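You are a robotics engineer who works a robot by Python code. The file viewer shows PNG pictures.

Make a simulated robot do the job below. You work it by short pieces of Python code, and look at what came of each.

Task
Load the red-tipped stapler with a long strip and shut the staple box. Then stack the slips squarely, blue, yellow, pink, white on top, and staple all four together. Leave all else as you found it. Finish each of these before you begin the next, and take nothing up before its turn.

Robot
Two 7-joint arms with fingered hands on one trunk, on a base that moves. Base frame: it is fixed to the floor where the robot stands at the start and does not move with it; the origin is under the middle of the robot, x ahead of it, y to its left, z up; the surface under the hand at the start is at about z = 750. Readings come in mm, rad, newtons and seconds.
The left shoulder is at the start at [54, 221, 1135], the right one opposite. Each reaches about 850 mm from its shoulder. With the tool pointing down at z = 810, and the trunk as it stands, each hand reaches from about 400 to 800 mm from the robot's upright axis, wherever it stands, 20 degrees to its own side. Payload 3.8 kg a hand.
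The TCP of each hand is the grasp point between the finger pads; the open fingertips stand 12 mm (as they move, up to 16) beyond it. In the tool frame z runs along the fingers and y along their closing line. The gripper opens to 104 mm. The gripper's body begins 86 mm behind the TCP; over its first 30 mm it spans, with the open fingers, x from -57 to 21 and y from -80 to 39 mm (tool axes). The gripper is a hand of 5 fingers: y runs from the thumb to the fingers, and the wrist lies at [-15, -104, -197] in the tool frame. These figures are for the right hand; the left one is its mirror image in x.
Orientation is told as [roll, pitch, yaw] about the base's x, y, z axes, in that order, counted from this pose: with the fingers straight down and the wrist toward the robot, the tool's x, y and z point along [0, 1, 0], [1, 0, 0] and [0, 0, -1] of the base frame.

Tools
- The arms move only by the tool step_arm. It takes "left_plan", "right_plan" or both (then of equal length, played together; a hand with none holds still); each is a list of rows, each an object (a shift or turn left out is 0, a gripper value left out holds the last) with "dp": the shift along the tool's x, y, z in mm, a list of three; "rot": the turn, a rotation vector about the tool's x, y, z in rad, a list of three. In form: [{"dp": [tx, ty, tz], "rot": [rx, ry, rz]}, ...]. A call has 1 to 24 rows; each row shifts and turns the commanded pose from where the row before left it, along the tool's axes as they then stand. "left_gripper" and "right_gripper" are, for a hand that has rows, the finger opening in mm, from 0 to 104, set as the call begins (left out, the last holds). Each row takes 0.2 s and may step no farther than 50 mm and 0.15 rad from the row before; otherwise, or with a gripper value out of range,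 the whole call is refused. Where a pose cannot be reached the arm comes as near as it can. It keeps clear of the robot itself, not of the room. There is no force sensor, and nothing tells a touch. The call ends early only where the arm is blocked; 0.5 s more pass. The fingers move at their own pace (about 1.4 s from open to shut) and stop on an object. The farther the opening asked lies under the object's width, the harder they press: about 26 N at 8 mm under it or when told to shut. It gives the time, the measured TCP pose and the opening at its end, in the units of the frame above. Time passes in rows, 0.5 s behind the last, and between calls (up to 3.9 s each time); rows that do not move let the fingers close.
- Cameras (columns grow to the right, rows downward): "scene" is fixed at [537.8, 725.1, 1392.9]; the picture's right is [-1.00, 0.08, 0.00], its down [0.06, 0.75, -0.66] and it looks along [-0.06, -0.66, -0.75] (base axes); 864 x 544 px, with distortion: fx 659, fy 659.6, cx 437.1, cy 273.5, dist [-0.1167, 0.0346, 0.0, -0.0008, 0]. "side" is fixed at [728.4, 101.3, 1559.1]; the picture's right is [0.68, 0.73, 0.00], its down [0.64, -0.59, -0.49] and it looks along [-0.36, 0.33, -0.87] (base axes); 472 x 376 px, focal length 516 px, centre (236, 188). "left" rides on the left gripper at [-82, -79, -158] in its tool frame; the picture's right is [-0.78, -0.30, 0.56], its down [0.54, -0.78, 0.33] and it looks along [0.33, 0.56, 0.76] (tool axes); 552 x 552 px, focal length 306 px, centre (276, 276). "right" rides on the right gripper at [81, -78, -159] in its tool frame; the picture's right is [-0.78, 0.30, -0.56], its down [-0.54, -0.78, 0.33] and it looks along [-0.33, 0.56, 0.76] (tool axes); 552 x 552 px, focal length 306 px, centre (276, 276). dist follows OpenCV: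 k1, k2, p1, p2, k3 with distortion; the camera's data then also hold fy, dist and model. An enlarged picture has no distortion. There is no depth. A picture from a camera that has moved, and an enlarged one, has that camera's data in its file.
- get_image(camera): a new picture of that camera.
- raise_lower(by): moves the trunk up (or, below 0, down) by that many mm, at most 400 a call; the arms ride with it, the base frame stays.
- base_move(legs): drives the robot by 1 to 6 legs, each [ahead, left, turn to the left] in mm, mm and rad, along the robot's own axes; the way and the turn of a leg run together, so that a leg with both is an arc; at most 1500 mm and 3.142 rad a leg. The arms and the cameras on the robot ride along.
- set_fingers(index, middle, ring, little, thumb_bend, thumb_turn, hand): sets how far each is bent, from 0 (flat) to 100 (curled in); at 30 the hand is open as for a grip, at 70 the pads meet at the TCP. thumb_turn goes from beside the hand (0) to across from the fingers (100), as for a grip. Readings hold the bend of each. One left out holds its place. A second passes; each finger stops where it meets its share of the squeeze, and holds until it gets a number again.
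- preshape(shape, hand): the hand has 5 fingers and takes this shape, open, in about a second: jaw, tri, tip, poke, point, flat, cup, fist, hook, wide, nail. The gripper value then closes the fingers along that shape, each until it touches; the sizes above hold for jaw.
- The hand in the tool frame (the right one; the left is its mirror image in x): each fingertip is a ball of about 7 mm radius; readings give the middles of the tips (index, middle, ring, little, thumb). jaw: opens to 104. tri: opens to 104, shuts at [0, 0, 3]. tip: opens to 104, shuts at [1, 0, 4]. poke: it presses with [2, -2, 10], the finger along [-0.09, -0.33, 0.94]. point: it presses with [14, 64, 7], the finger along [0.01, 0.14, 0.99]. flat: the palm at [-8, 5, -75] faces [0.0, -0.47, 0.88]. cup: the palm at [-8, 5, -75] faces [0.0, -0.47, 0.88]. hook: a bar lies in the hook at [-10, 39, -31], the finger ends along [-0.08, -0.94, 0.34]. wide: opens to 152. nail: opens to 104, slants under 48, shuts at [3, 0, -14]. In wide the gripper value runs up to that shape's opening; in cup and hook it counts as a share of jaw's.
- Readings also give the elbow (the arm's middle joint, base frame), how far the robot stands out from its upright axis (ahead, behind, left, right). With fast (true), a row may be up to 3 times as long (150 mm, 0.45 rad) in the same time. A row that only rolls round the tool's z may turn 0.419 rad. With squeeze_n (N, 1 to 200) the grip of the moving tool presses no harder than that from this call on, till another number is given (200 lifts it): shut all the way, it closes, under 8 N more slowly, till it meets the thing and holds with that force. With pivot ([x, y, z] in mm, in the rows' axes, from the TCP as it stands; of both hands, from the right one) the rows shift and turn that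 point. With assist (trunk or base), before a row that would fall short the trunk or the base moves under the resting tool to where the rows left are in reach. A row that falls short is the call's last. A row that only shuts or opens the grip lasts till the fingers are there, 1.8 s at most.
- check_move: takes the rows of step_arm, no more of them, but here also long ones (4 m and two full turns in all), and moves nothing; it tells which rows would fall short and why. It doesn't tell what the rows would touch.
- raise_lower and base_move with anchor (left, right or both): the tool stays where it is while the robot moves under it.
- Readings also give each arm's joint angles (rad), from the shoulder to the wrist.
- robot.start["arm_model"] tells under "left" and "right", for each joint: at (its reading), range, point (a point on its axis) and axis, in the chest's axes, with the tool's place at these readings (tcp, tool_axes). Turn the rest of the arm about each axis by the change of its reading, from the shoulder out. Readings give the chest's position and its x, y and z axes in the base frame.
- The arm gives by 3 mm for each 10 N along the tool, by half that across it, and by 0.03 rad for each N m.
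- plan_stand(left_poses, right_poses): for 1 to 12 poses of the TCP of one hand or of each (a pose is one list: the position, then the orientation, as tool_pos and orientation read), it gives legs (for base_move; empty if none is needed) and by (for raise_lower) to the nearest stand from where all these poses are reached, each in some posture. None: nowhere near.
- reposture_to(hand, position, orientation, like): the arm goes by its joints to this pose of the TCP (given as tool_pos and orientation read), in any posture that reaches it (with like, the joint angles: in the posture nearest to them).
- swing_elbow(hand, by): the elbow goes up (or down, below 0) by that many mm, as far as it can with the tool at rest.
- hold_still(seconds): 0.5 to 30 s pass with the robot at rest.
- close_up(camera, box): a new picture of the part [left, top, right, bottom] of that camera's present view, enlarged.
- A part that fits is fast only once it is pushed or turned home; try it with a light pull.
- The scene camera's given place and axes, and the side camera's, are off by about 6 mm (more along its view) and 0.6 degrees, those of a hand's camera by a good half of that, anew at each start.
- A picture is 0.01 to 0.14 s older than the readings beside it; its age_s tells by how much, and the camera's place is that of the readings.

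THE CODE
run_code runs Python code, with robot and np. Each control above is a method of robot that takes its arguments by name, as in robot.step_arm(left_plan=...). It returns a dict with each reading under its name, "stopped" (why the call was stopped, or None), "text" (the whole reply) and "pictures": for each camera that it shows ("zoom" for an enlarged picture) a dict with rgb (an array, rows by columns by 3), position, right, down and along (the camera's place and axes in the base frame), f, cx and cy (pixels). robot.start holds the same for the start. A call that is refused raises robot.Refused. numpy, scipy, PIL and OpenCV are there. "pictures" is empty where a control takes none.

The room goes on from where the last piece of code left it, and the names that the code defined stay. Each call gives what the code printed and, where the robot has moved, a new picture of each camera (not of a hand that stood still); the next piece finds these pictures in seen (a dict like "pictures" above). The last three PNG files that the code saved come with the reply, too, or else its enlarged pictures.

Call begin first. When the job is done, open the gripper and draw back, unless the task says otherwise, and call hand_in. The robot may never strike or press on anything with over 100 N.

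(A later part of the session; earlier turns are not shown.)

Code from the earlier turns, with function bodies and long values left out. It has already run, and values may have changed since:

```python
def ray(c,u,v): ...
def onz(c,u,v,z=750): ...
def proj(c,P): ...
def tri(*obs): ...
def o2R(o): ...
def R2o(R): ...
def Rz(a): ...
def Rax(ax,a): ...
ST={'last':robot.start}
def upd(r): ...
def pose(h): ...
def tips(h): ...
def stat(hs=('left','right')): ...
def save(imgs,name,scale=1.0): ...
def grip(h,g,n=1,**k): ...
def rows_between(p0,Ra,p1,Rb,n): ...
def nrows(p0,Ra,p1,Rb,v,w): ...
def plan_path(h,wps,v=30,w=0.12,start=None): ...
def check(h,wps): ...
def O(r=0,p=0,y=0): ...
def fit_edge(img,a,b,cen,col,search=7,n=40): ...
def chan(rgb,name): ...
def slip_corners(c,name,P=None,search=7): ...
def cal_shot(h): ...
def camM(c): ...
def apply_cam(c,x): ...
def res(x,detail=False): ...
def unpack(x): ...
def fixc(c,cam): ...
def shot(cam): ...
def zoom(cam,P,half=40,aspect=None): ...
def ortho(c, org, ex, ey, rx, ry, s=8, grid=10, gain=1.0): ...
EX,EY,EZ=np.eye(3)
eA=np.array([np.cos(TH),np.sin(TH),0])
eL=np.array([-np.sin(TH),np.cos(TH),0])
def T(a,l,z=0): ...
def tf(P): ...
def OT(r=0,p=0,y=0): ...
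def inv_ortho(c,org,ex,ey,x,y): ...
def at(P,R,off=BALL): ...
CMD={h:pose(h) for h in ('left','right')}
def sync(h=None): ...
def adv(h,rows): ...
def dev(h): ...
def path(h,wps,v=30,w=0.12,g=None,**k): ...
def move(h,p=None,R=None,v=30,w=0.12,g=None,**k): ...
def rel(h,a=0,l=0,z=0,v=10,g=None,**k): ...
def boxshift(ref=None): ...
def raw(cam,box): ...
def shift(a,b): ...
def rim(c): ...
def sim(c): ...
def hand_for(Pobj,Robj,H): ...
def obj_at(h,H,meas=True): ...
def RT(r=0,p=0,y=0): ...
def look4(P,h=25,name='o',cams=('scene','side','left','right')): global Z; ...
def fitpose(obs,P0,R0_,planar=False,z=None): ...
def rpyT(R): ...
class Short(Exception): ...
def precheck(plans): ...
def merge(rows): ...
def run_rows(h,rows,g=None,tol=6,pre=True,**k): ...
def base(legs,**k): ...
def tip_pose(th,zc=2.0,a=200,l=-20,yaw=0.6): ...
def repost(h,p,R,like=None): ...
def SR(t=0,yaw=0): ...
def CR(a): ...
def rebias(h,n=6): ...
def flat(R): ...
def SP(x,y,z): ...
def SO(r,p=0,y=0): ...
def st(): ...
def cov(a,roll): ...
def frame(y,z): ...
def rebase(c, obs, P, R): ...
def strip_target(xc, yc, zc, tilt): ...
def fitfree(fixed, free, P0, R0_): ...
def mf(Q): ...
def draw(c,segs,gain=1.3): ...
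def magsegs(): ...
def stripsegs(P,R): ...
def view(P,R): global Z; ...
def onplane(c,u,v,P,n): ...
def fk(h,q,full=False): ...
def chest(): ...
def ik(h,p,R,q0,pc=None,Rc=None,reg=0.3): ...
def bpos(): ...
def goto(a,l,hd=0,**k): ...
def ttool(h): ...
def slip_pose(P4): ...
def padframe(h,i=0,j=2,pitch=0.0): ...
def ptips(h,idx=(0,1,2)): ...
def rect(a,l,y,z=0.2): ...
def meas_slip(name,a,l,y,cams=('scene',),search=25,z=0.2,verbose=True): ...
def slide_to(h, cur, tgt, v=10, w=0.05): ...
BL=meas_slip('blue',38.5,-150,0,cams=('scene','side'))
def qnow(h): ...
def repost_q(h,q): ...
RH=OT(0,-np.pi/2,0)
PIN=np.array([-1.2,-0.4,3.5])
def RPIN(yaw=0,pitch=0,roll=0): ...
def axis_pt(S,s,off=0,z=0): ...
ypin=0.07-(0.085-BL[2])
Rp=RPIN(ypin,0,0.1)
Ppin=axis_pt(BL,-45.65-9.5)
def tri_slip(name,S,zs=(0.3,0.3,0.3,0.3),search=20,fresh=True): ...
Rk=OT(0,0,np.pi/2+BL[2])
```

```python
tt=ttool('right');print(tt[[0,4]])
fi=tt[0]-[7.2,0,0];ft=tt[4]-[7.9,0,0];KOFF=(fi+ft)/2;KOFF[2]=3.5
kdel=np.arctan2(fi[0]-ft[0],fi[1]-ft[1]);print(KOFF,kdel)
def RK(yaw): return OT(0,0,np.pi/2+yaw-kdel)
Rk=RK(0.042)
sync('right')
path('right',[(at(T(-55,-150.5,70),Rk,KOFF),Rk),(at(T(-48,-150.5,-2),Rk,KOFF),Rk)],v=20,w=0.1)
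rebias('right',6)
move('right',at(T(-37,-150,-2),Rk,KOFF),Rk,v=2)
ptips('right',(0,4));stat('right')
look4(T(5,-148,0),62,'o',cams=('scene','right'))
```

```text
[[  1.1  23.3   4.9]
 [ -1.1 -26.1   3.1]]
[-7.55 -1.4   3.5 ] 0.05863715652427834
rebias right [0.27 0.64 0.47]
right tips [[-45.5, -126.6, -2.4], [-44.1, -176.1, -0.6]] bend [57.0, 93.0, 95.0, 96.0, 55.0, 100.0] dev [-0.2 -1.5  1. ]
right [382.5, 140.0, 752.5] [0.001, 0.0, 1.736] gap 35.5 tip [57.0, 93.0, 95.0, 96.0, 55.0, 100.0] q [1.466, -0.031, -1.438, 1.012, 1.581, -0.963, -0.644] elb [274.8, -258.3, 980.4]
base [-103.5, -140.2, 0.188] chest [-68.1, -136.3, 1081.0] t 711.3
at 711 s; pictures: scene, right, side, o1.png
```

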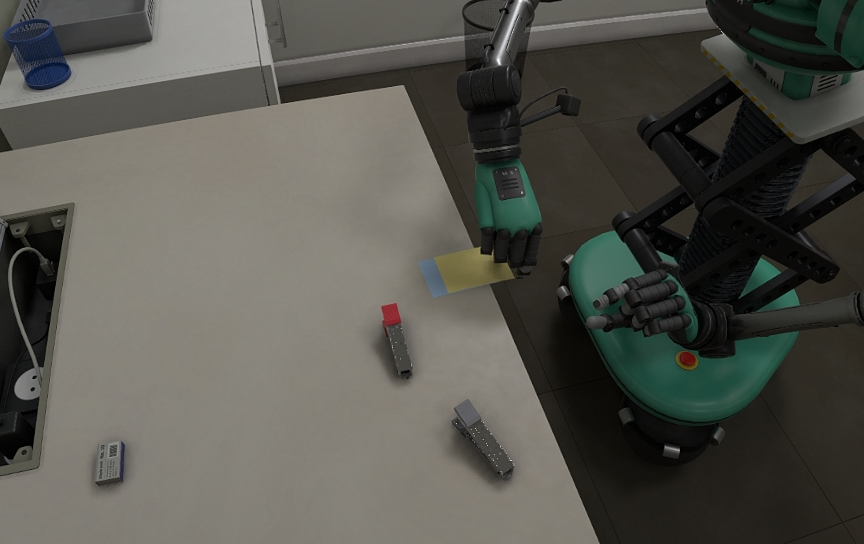

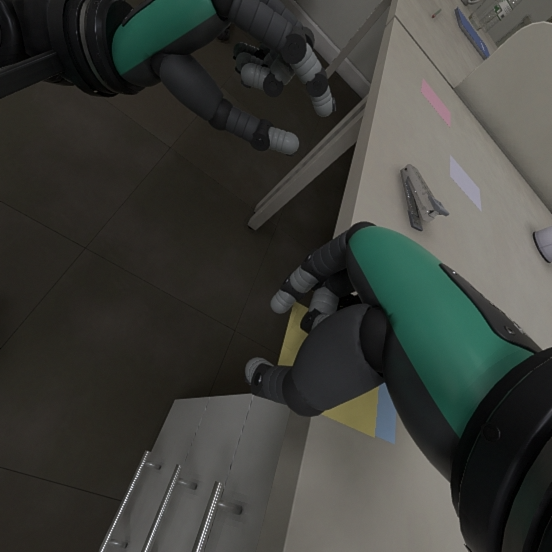

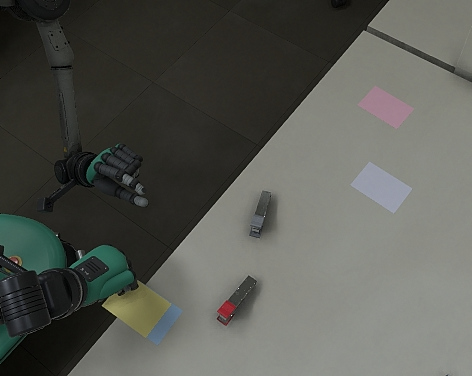

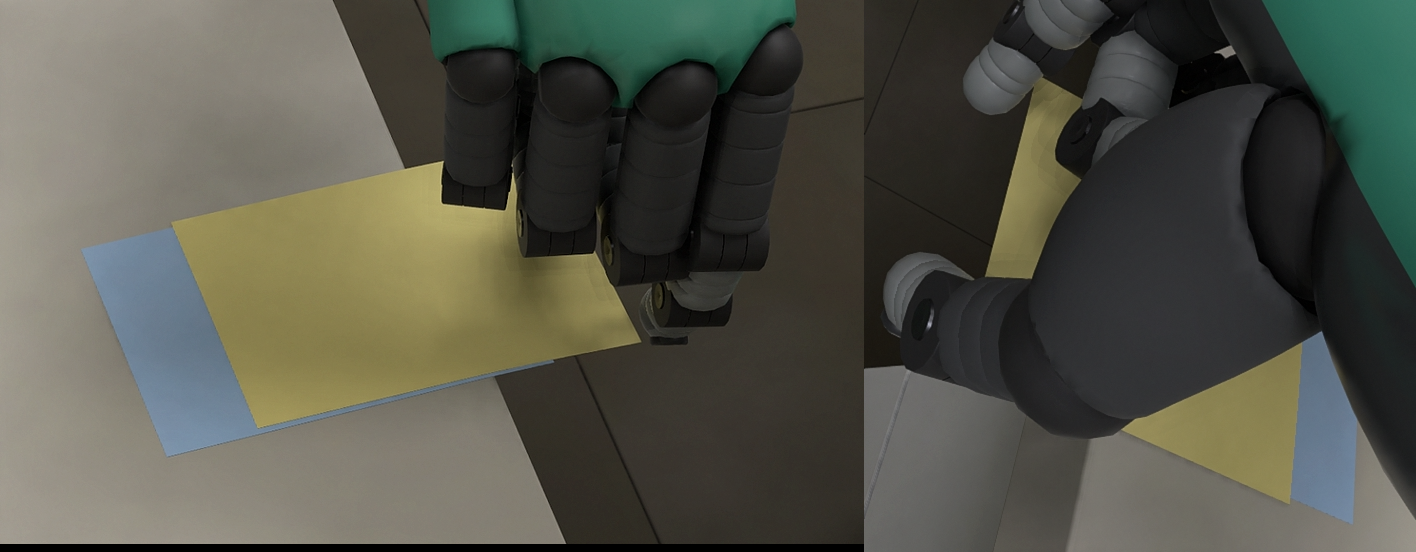

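```python
rel('right',l=2,z=-1.0,v=2)
def far_corners(name,S,cams=('scene',),search=14,z=0.4,fresh=True):
    res=[]
    for cam in cams:
        if fresh: Z[cam]=zoom(cam,T(38,-147,0),58 if cam=='scene' else 66,None if cam=='scene' else 1.0)
        cs=slip_corners(Z[cam],name,rect(*S,z),search=search)
        Q={i:tf(onz(Z[cam],*cs[i],750+z))[:2] for i in cs}
        print(name,cam,{i:Q[i].round(2).tolist() for i in Q});res.append(Q)
    return res
rel('right',a=14,l=0.8,v=1.5);ptips('right',(0,4))
far_corners('yellow',(22,-147.3,0.045),('scene','side'))
save([Z['scene']['rgb'],Z['side']['rgb']],'a.png')
```

```text
right tips [[-32.1, -122.9, -4.9], [-30.7, -172.3, -3.1]] bend [57.0, 93.0, 95.0, 96.0, 55.0, 100.0] dev [-0.8 -0.5 -0.5]
yellow scene {0: [67.68, -116.12], 3: [68.09, -180.99]}
yellow side {0: [67.49, -116.03], 3: [67.84, -181.11]}
at 715 s; pictures: scene, right, side, a.png
```

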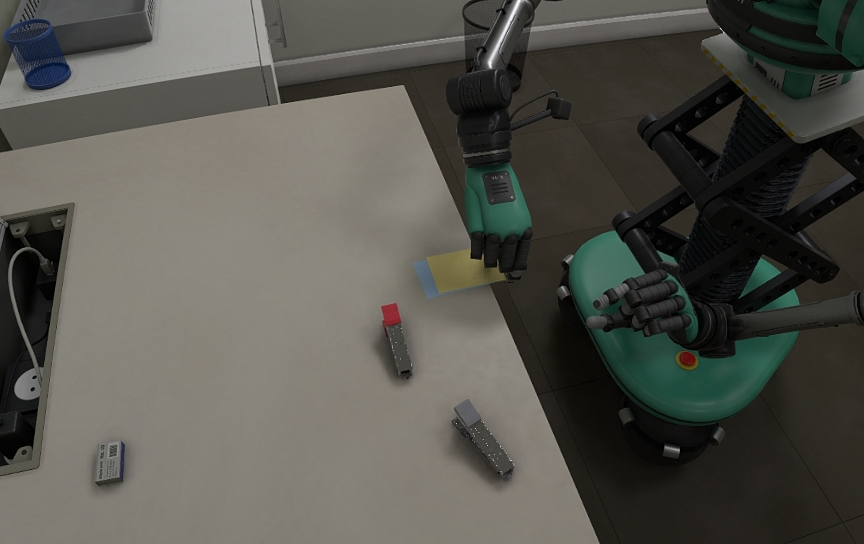

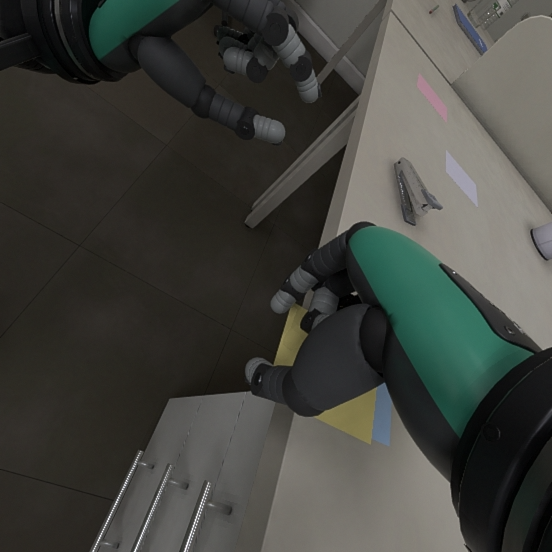

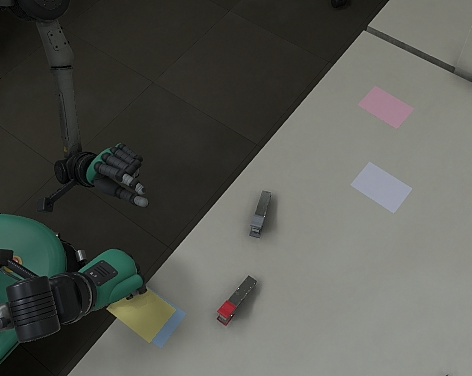

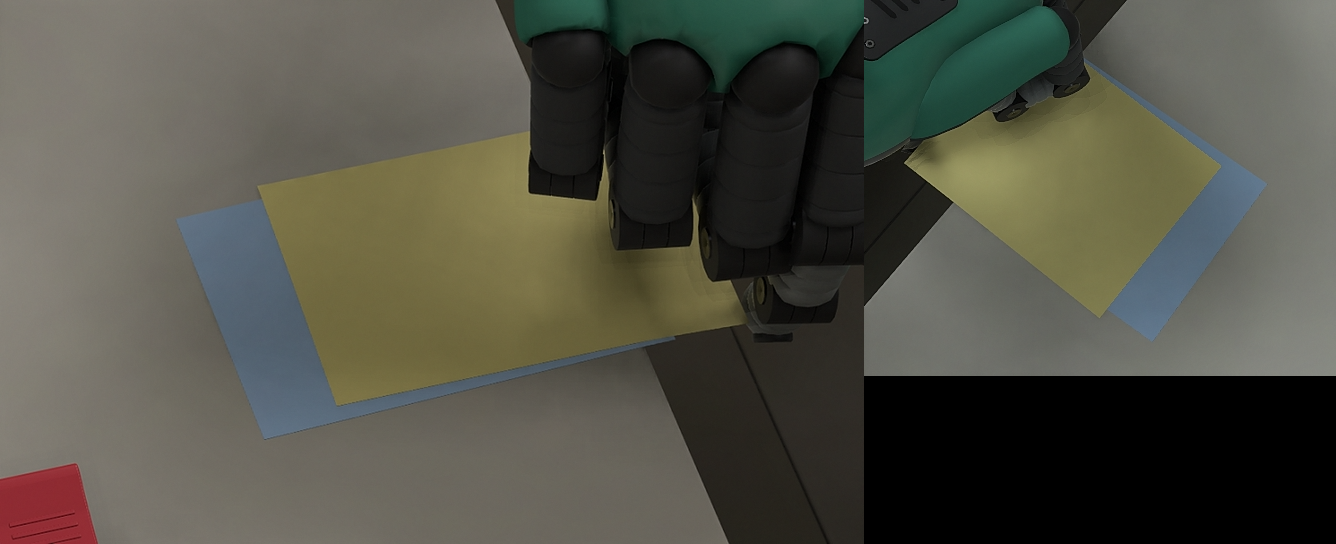

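```python
def edges(c,name,P,search=8,which=(0,1,2,3),fr=(0.1,0.9),sign=1,z=0.3):
    # fits single edges (i -> i+1) and returns them as lines in the table frame
    uv=np.array([proj(c,q) for q in P])-0.5;img=sign*chan(c['rgb'],name);cen=uv.mean(0);out={}
    for i in which:
        a,b=uv[i],uv[(i+1)%4];a2=a+(b-a)*(fr[0]-0.1*(fr[1]-fr[0])/0.8);b2=a+(b-a)*(fr[1]+0.1*(fr[1]-fr[0])/0.8)
        e=fit_edge(img,a2,b2,cen,2.5,search)
        if e is not None:
            p1=tf(onz(c,*(e[0]+0.5),750+z))[:2];p2=tf(onz(c,*(e[0]+0.5+20*e[1]),750+z))[:2];out[i]=(p1,(p2-p1)/np.linalg.norm(p2-p1),e[2])
    return out
S_=Z['scene']
for u,v in [(177,219),(265,439),(675,339)]: print(tf(onz(S_,u,v,750.2)))
Rk=RK(0.042+0.04)
pK=CMD['right'][0]+CMD['right'][1]@KOFF
move('right',at(pK-0.5*eA,Rk,KOFF),Rk,v=2,w=0.05)
rel('right',a=8,l=0.4,v=50);ptips('right',(0,4))
far_corners('yellow',(30,-147.3,0.035),('scene','side'))
save([Z['scene']['rgb'],Z['side']['rgb']],'a.png')
```

```text
[  87.37 -176.22    0.2 ]
[  84.32 -111.57    0.2 ]
[  -6.27 -115.65    0.2 ]
right tips [[-26.1, -121.1, -4.8], [-22.8, -170.5, -3.0]] bend [57.0, 93.0, 95.0, 96.0, 55.0, 100.0] dev [-1.4  1.2 -0.4]
yellow scene {0: [74.17, -112.48], 3: [77.08, -177.36]}
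yellow side {0: [73.97, -112.39], 3: [76.86, -177.43]}
at 716 s; pictures: scene, right, side, a.png
```

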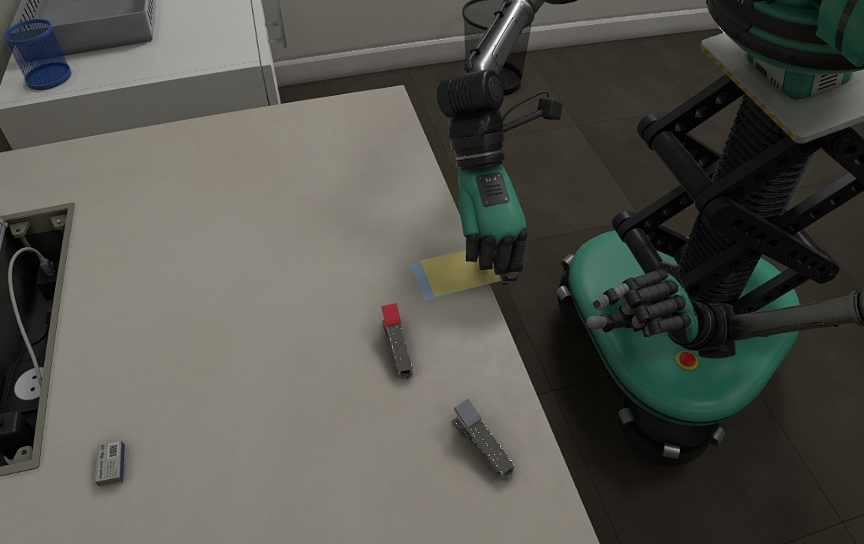

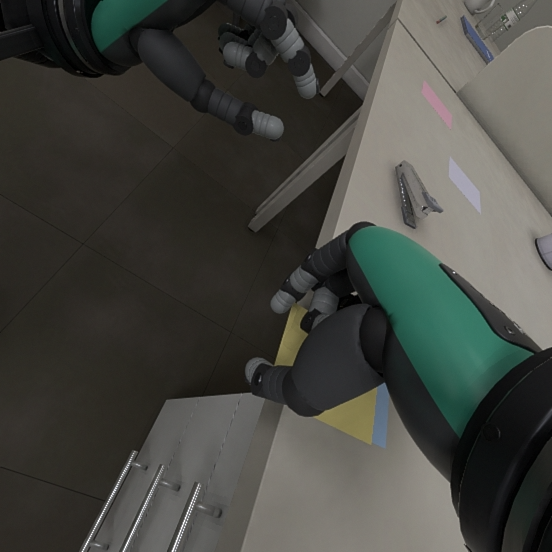

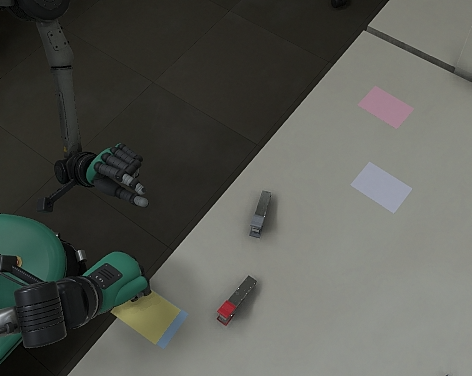

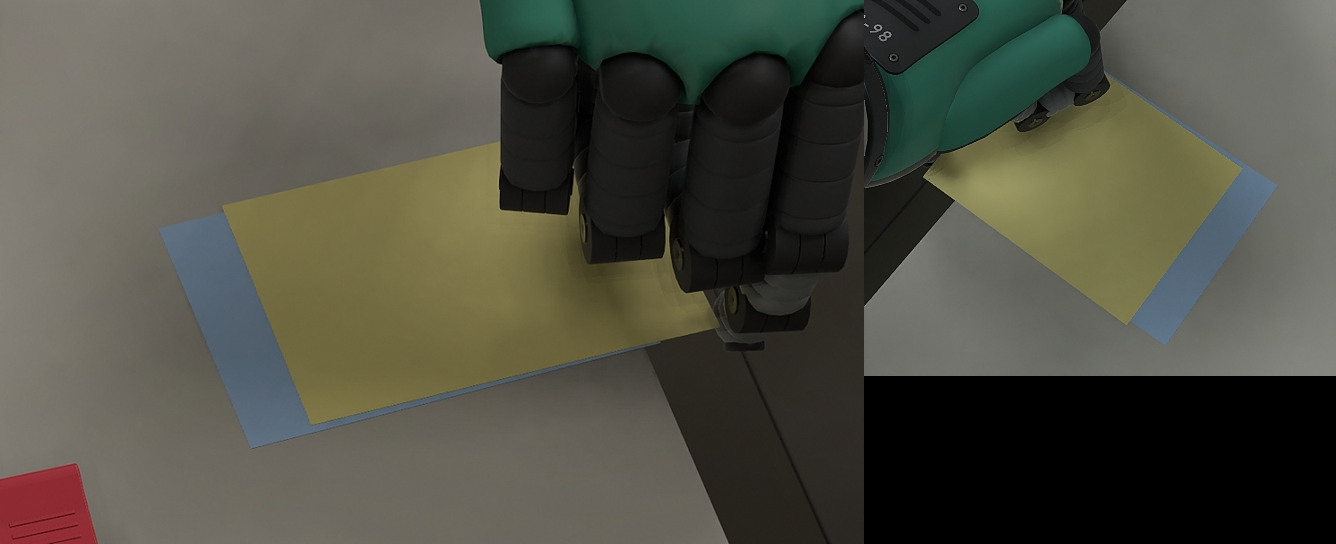

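```python
kdel=kdel-0.037
rel('right',a=-25,v=6);rel('right',z=90,l=-60,v=25)
sync('left')
print(check('left',[(T(-100,40,120),RH),(T(-60,40,140),OT(0,-0.8,0)),(T(-40,40,130),OT(0,0,-0.3)),(T(-20,20,120),OT(0,0,-1.2))])[:600])
```

```text
every row is in reach
left fingertips at the last pose, as now bent (base frame): [[387.0, 295.0, 866.0], [383.0, 318.0, 917.0], [395.0, 330.0, 925.0], [404.0, 337.0, 932.0], [367.0, 328.0, 867.0]]
at 719 s; pictures: scene, right, side
```

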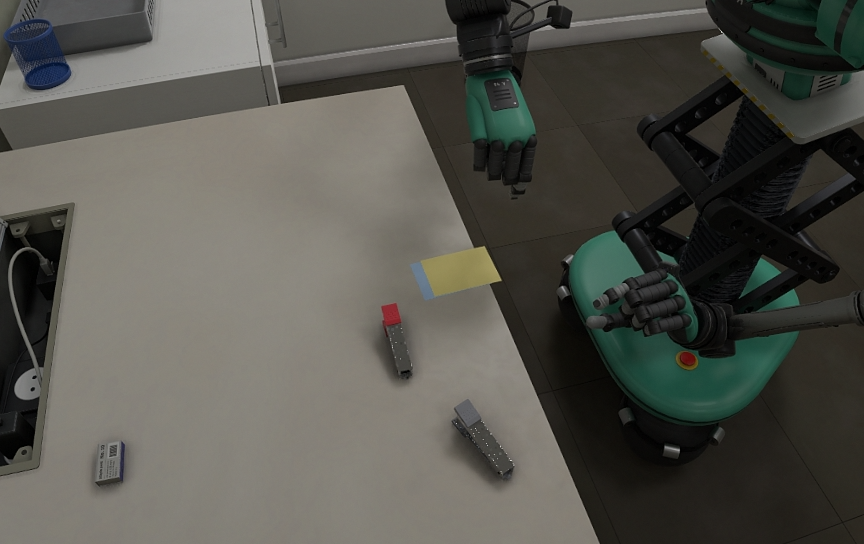

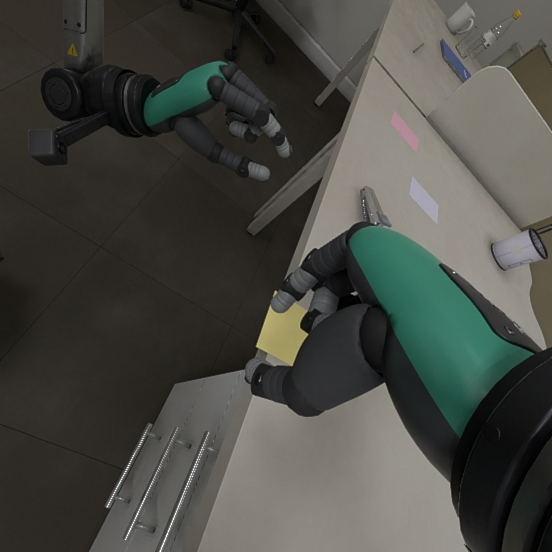

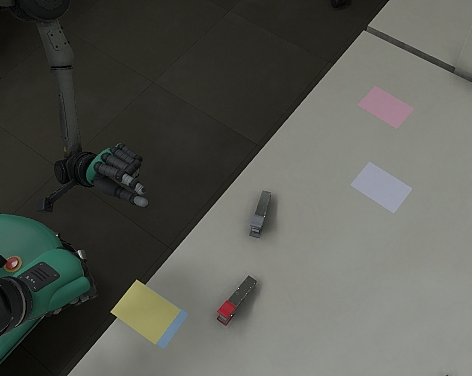

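```python
path('left',[(T(-100,40,120),RH),(T(-60,40,140),OT(0,-0.8,0)),(T(-40,40,130),OT(0,0,-0.3)),(T(-20,20,120),OT(0,0,-1.2))],v=25,w=0.1)
rel('right',l=-60,v=25)
goto(-510,-290)
def flat_shape(h,b=(10,3,10)):
    run_rows(h,[{'dp':[0,0,0]}],squeeze_n=10)
    upd(robot.preshape(shape='flat',hand=h))
    for i in range(2): upd(robot.set_fingers(index=b[0],middle=b[1],ring=b[2],little=0,thumb_bend=25,thumb_turn=20,hand=h))
    upd(robot.hold_still(seconds=1.5));print(ttool(h).round(1).tolist(),ST['last'][h+'_bend'])
flat_shape('left',(16,0,0))
stat()
far_corners('yellow',(30,-147.3,0.045),('scene','side'))
save([Z['scene']['rgb'],Z['side']['rgb']],'a.png')
Rf=OT(0,0,-1.5);IDX=ttool('left')[0]
print(check('left',[(at(T(95,-144,60),Rf,IDX),Rf),(at(T(95,-144,6),Rf,IDX),Rf),(at(T(70,-145,6),Rf,IDX),Rf)])[:600])
```

```text
base at [-517.03 -294.48    0.01]
[[-8.0, 76.3, -6.5], [11.4, 106.3, -19.0], [32.7, 96.3, -23.9], [55.3, 77.1, -36.2], [-99.3, -42.8, -54.6]] [18.0, 0.0, 0.0, 0.0, 35.0, 21.0]
left [430.6, 368.0, 869.5] [-0.006, -0.004, -1.012] gap 143.5 fingers [18.0, 0.0, 0.0, 0.0, 35.0, 21.0] q [-0.525, 2.283, 0.232, 1.375, -0.143, 0.997, 1.567] elb [95.6, 387.2, 1195.8]
right [454.7, 83.6, 841.2] [0.001, 0.001, 1.771] gap 35.5 tip [57.0, 93.0, 95.0, 96.0, 55.0, 100.0] q [1.62, 0.377, -1.421, 1.442, 1.749, -1.082, -0.621] elb [349.6, -315.1, 1024.1]
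base [-55.8, -87.4, 0.188] chest [-13.7, -79.5, 1081.6] t 733.4
yellow scene {2: [-13.7, -181.34], 3: [77.07, -177.35]}
yellow side {0: [73.99, -112.36], 1: [-17.08, -116.5], 2: [-14.14, -181.44], 3: [76.83, -177.44]}
every row is in reach
left fingertips at the last pose, as now bent (base frame): [[495.0, 166.0, 756.0], [520.0, 142.0, 769.0], [539.0, 156.0, 774.0], [556.0, 182.0, 786.0], [376.0, 258.0, 805.0]]
at 733 s; pictures: scene, right, left, side, a.png
```

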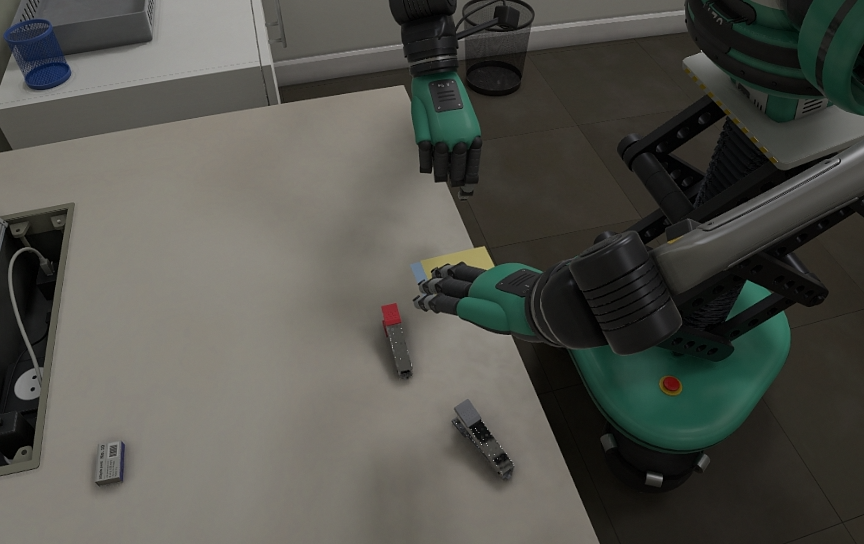

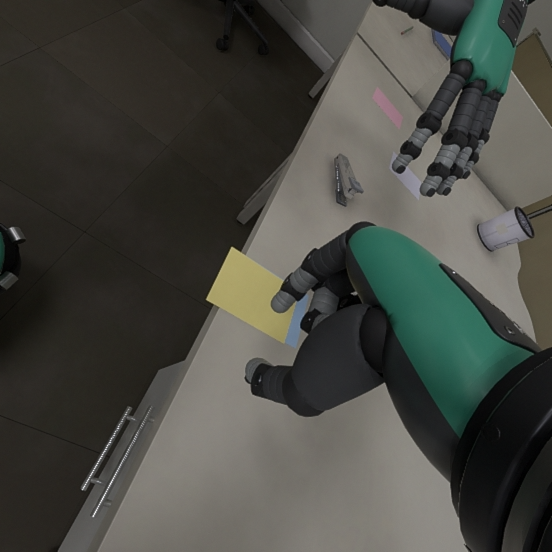

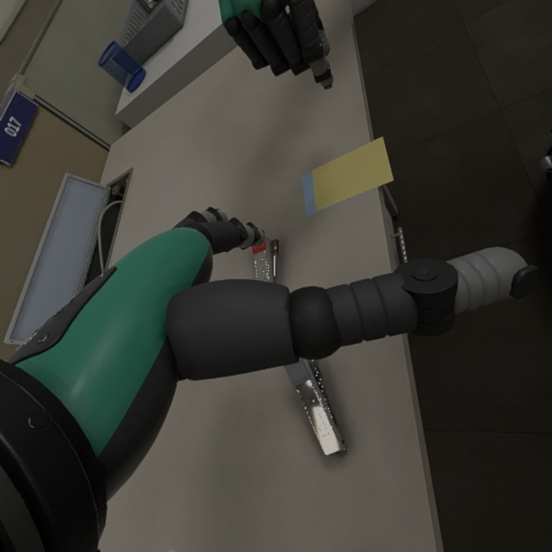

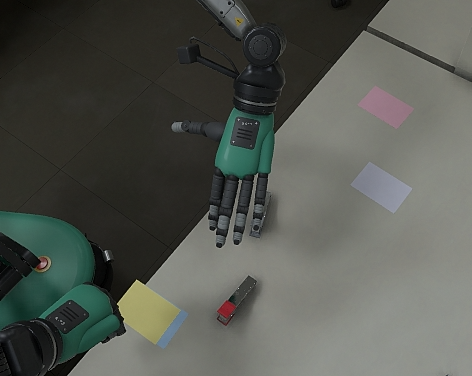

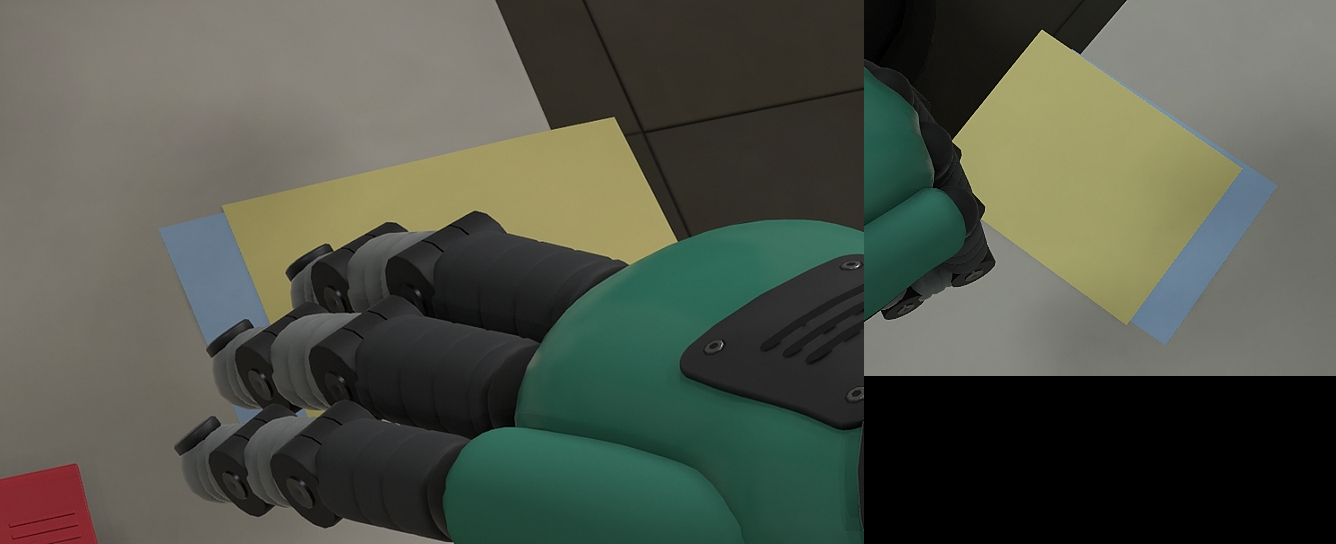

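```python
S_=Z['side']
bf=[tf(onz(S_,u-864,v,750.2)) for u,v in [(1277,186),(1166,345)]];print(bf)
Rk=RK(0.047)
path('right',[(at(T(-50,-200,70),Rk,KOFF),Rk),(at(T(-40,-149,50),Rk,KOFF),Rk),(at(T(-32,-149,-2),Rk,KOFF),Rk)],v=20,w=0.1)
rebias('right',6)
move('right',at(T(-19.5,-148.3,-3),Rk,KOFF),Rk,v=3);ptips('right',(0,4))
fm=(bf[0]+bf[1])/2
path('left',[(at(T(fm[0]+1,fm[1],90),Rf,IDX),Rf),(at(T(fm[0]+1,fm[1],20),Rf,IDX),Rf)],v=20,w=0.08)
rebias('left',6);IDX=ttool('left')[0]
for z in (10,7,5.5):
    move('left',at(T(fm[0]+0.5,fm[1],z),Rf,IDX),Rf,v=2);ptips('left',(0,1))
look4(T(45,-146,0),62,'o',cams=('side','left'))
```

```text
[array([  87.51, -109.94,    0.2 ]), array([  91.83, -174.39,    0.2 ])]
rebias right [ 1.24  1.2  -2.  ]
right tips [[-28.5, -125.2, -3.8], [-24.9, -174.5, -2.0]] bend [57.0, 93.0, 95.0, 96.0, 55.0, 100.0] dev [ 0.3 -1.4  0.6]
rebias left [ 0.4   0.6  -3.08]
left tips [[90.2, -142.0, 9.7], [112.4, -166.0, 21.2]] bend [14.0, 0.0, 0.0, 0.0, 34.0, 20.0] dev [ 0.5  0.2 -0.4]
left tips [[90.4, -142.5, 7.2], [112.7, -166.5, 18.7]] bend [14.0, 0.0, 0.0, 0.0, 34.0, 20.0] dev [ 0.7 -0.4  0.1]
left tips [[89.5, -141.2, 5.8], [111.8, -165.2, 17.3]] bend [14.0, 0.0, 0.0, 0.0, 34.0, 20.0] dev [-0.2  0.9  0.2]
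at 749 s; pictures: scene, right, left, side, o1.png
```

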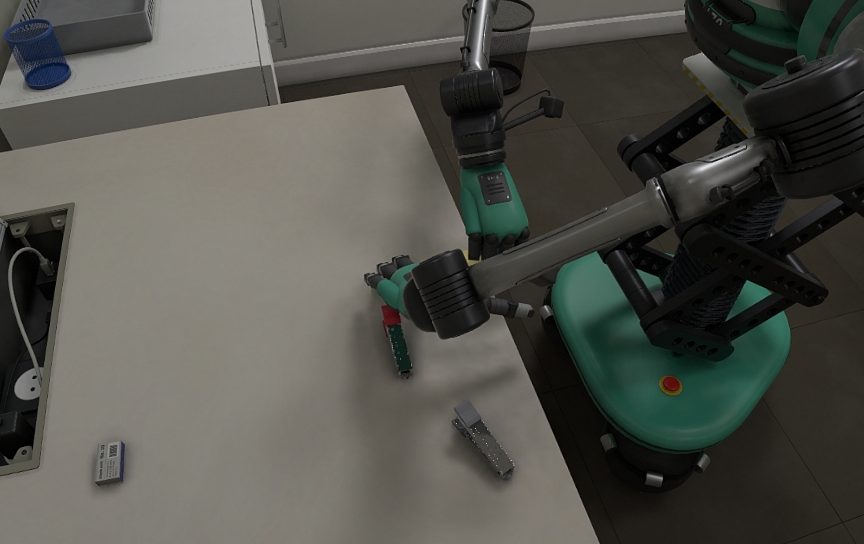

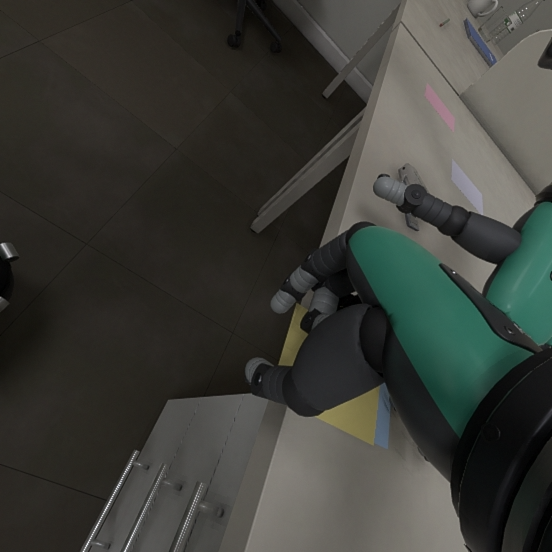

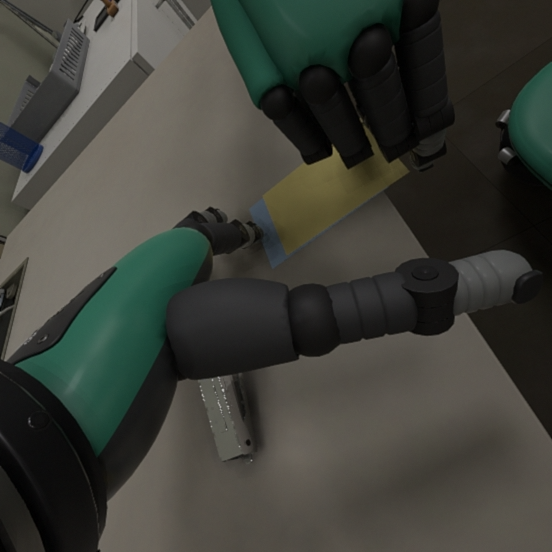

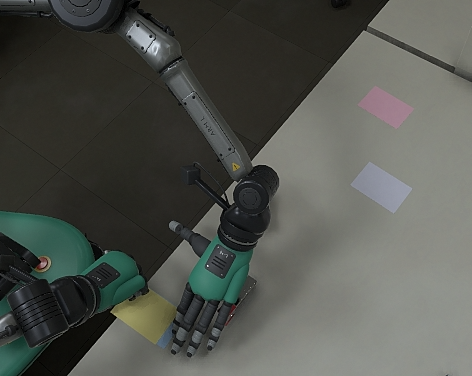

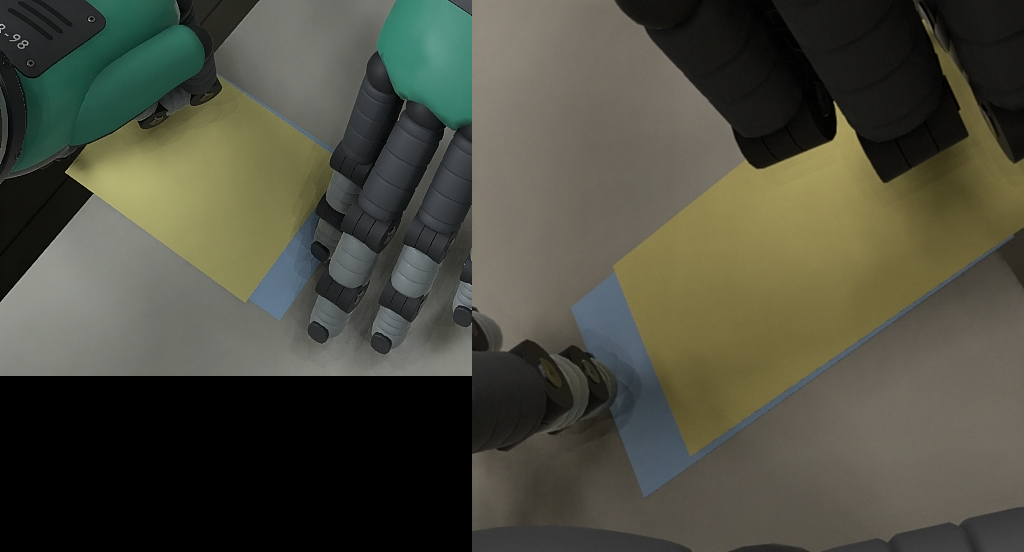

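```python
rel('left',a=-10,l=-1.3,z=-0.3,v=1.5);ptips('left',(0,1))
look4(T(40,-146,0),62,'o',cams=('side','left'))
```

```text
left tips [[79.6, -142.5, 7.3], [101.4, -166.7, 16.8]] bend [14.0, 0.0, 0.0, 0.0, 34.0, 20.0] dev [-0.7  0.8  0.4]
at 750 s; pictures: scene, left, side, o1.png
```

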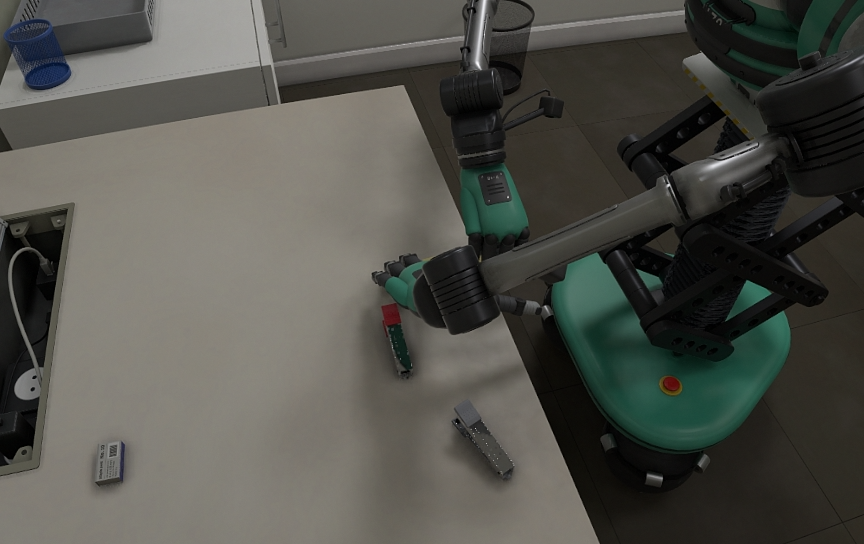

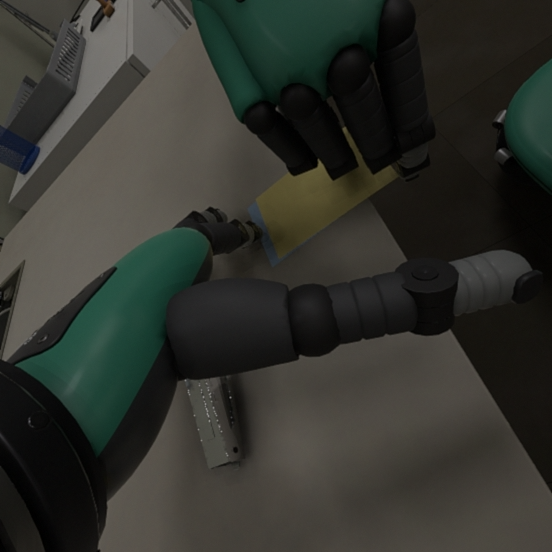

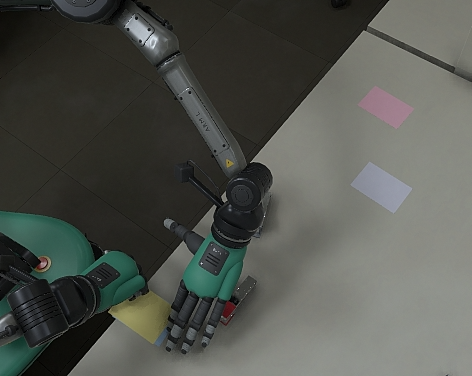

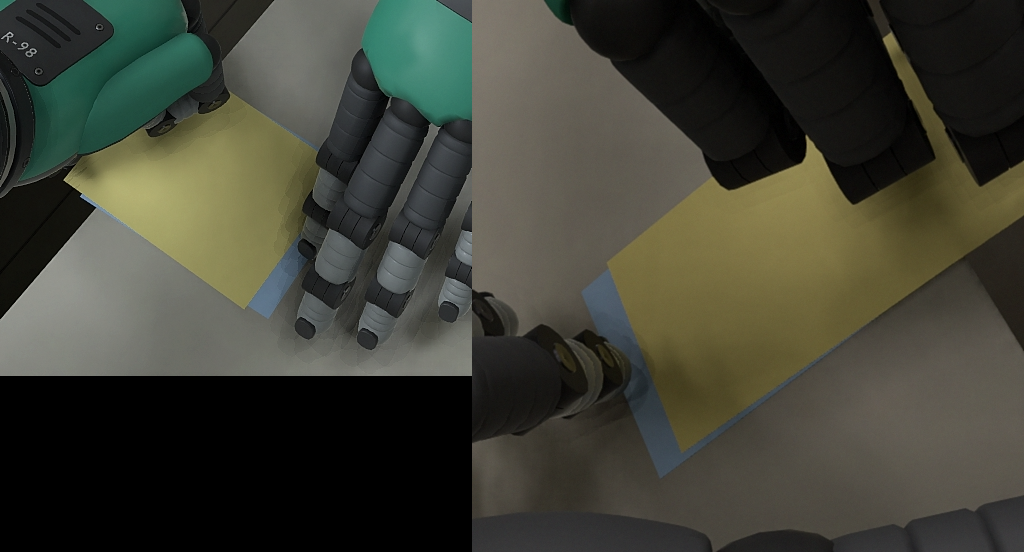

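```python
S_,L_=Z['side'],Z['left']
for nm,c,u,v in [('b far R',S_,268,319),('y far R',S_,245,307),('y near R',S_,64,181),('b near R',S_,80,196),('L b far R',L_,582-472,290),('L y far R',L_,607-472,262),('L b far L',L_,661-472,477),('L y far L',L_,681-472,451)]:
    print(nm,tf(onz(c,u,v,750.3))[:2].round(1))
rel('left',a=-5,l=-1.0,v=1.2);ptips('left',(0,1))
look4(T(40,-146,0),62,'o',cams=('side','left'))
```

```text
b far R [  83.3 -176.3]
y far R [  73.2 -178.1]
y near R [ -16.9 -184. ]
b near R [  -7.7 -184.6]
L b far R [  81.4 -175.4]
L y far R [  72.2 -178.1]
L b far L [  75.5 -111. ]
L y far L [  69.  -114.1]
left tips [[75.9, -142.4, 7.3], [97.2, -168.1, 17.3]] bend [14.0, 0.0, 0.0, 0.0, 34.0, 20.0] dev [0.1 0.3 0.7]
at 751 s; pictures: scene, left, side, o1.png
```

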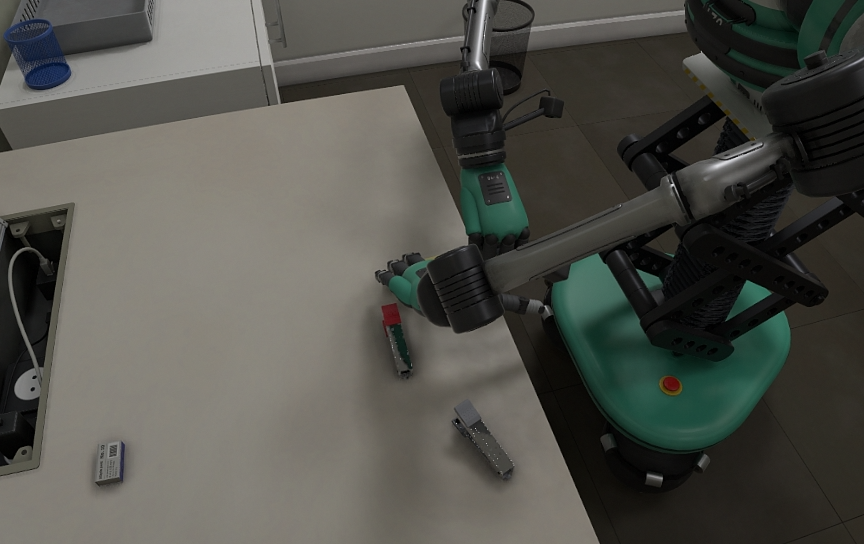

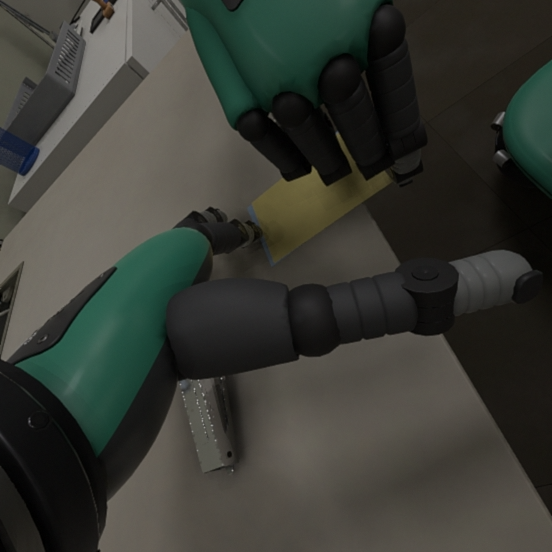

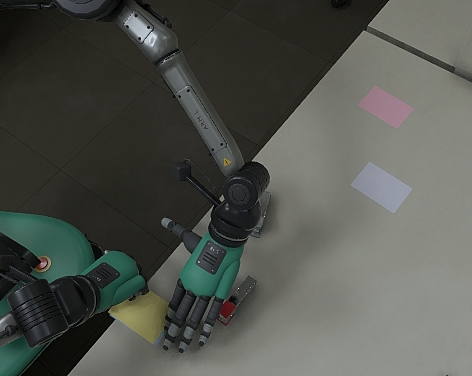

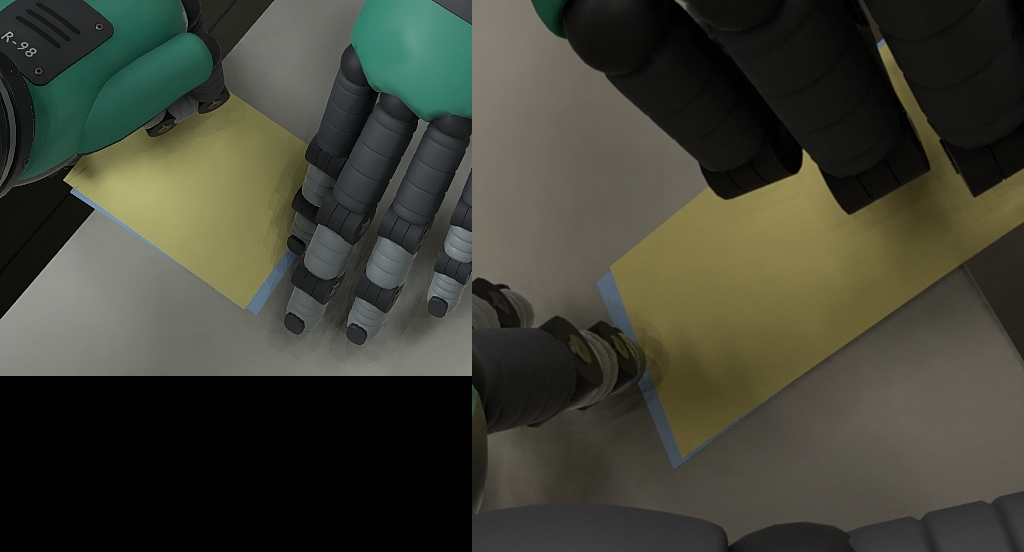

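```python
rel('left',a=-3.5,l=-0.2,v=1.0);ptips('left',(0,1))
look4(T(35,-146,0),62,'o',cams=('side','left'))
```

```text
left tips [[71.5, -145.1, 6.4], [93.4, -169.5, 16.7]] bend [14.0, 0.0, 0.0, 0.0, 34.0, 20.0] dev [-0.2 -0.8  0.3]
at 753 s; pictures: scene, left, side, o1.png
```

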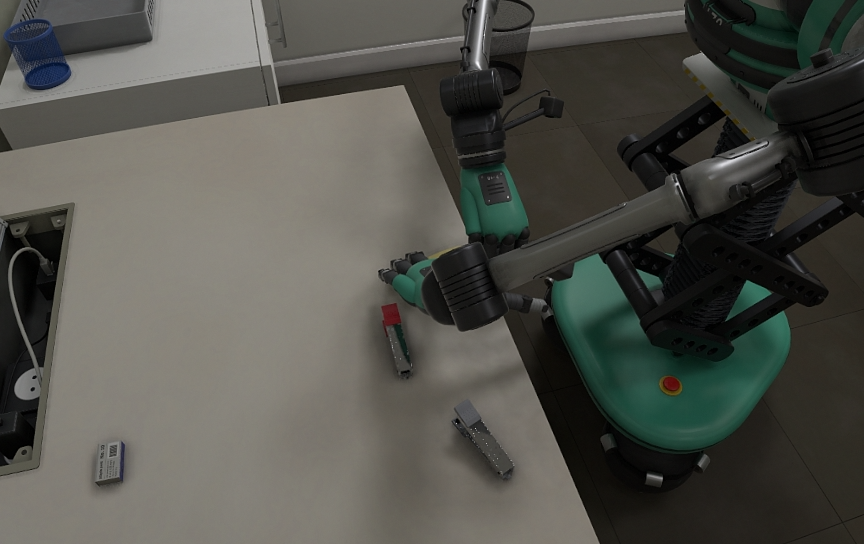

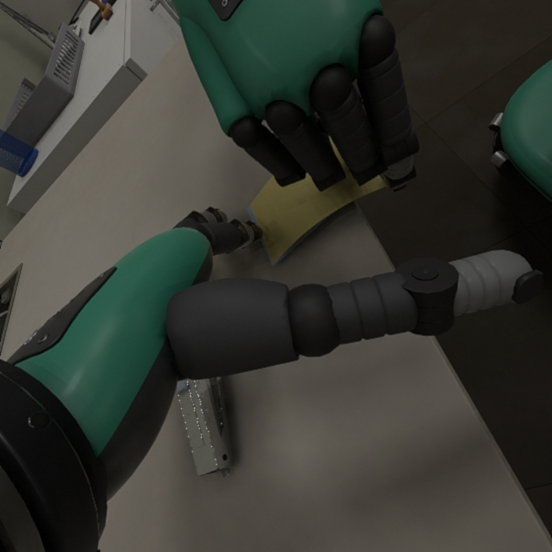

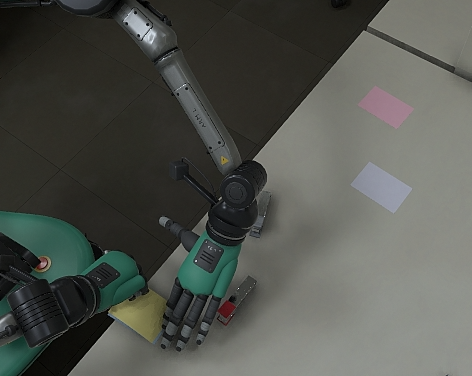

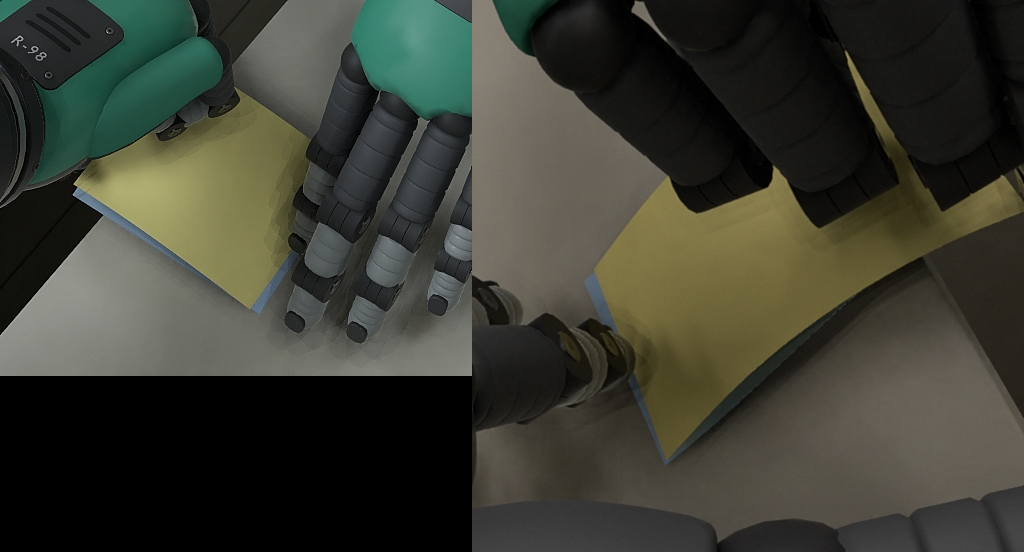

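```python
rel('left',a=3.5,l=0.3,v=1.0)
rel('left',a=1,z=6,v=2)
rel('left',z=70,a=10,v=15)
rel('left',l=170,a=-40,z=20,v=30)
def stackview(S=(27,-147),name='a.png',s=7,cams=('scene','side'),z=0.4):
    ims=[]
    for cam in cams:
        Z[cam]=zoom(cam,T(S[0],S[1],0),52 if cam=='scene' else 64,None if cam=='scene' else 1.0)
        ims.append(ortho(Z[cam],T(0,0,z),-eL,eA,(-S[1]-45,-S[1]+45),(S[0]-58,S[0]+58),s=s,gain=1.3))
    save(ims,name)
stackview()
```

```text
at 758 s; pictures: scene, left, side, a.png
```

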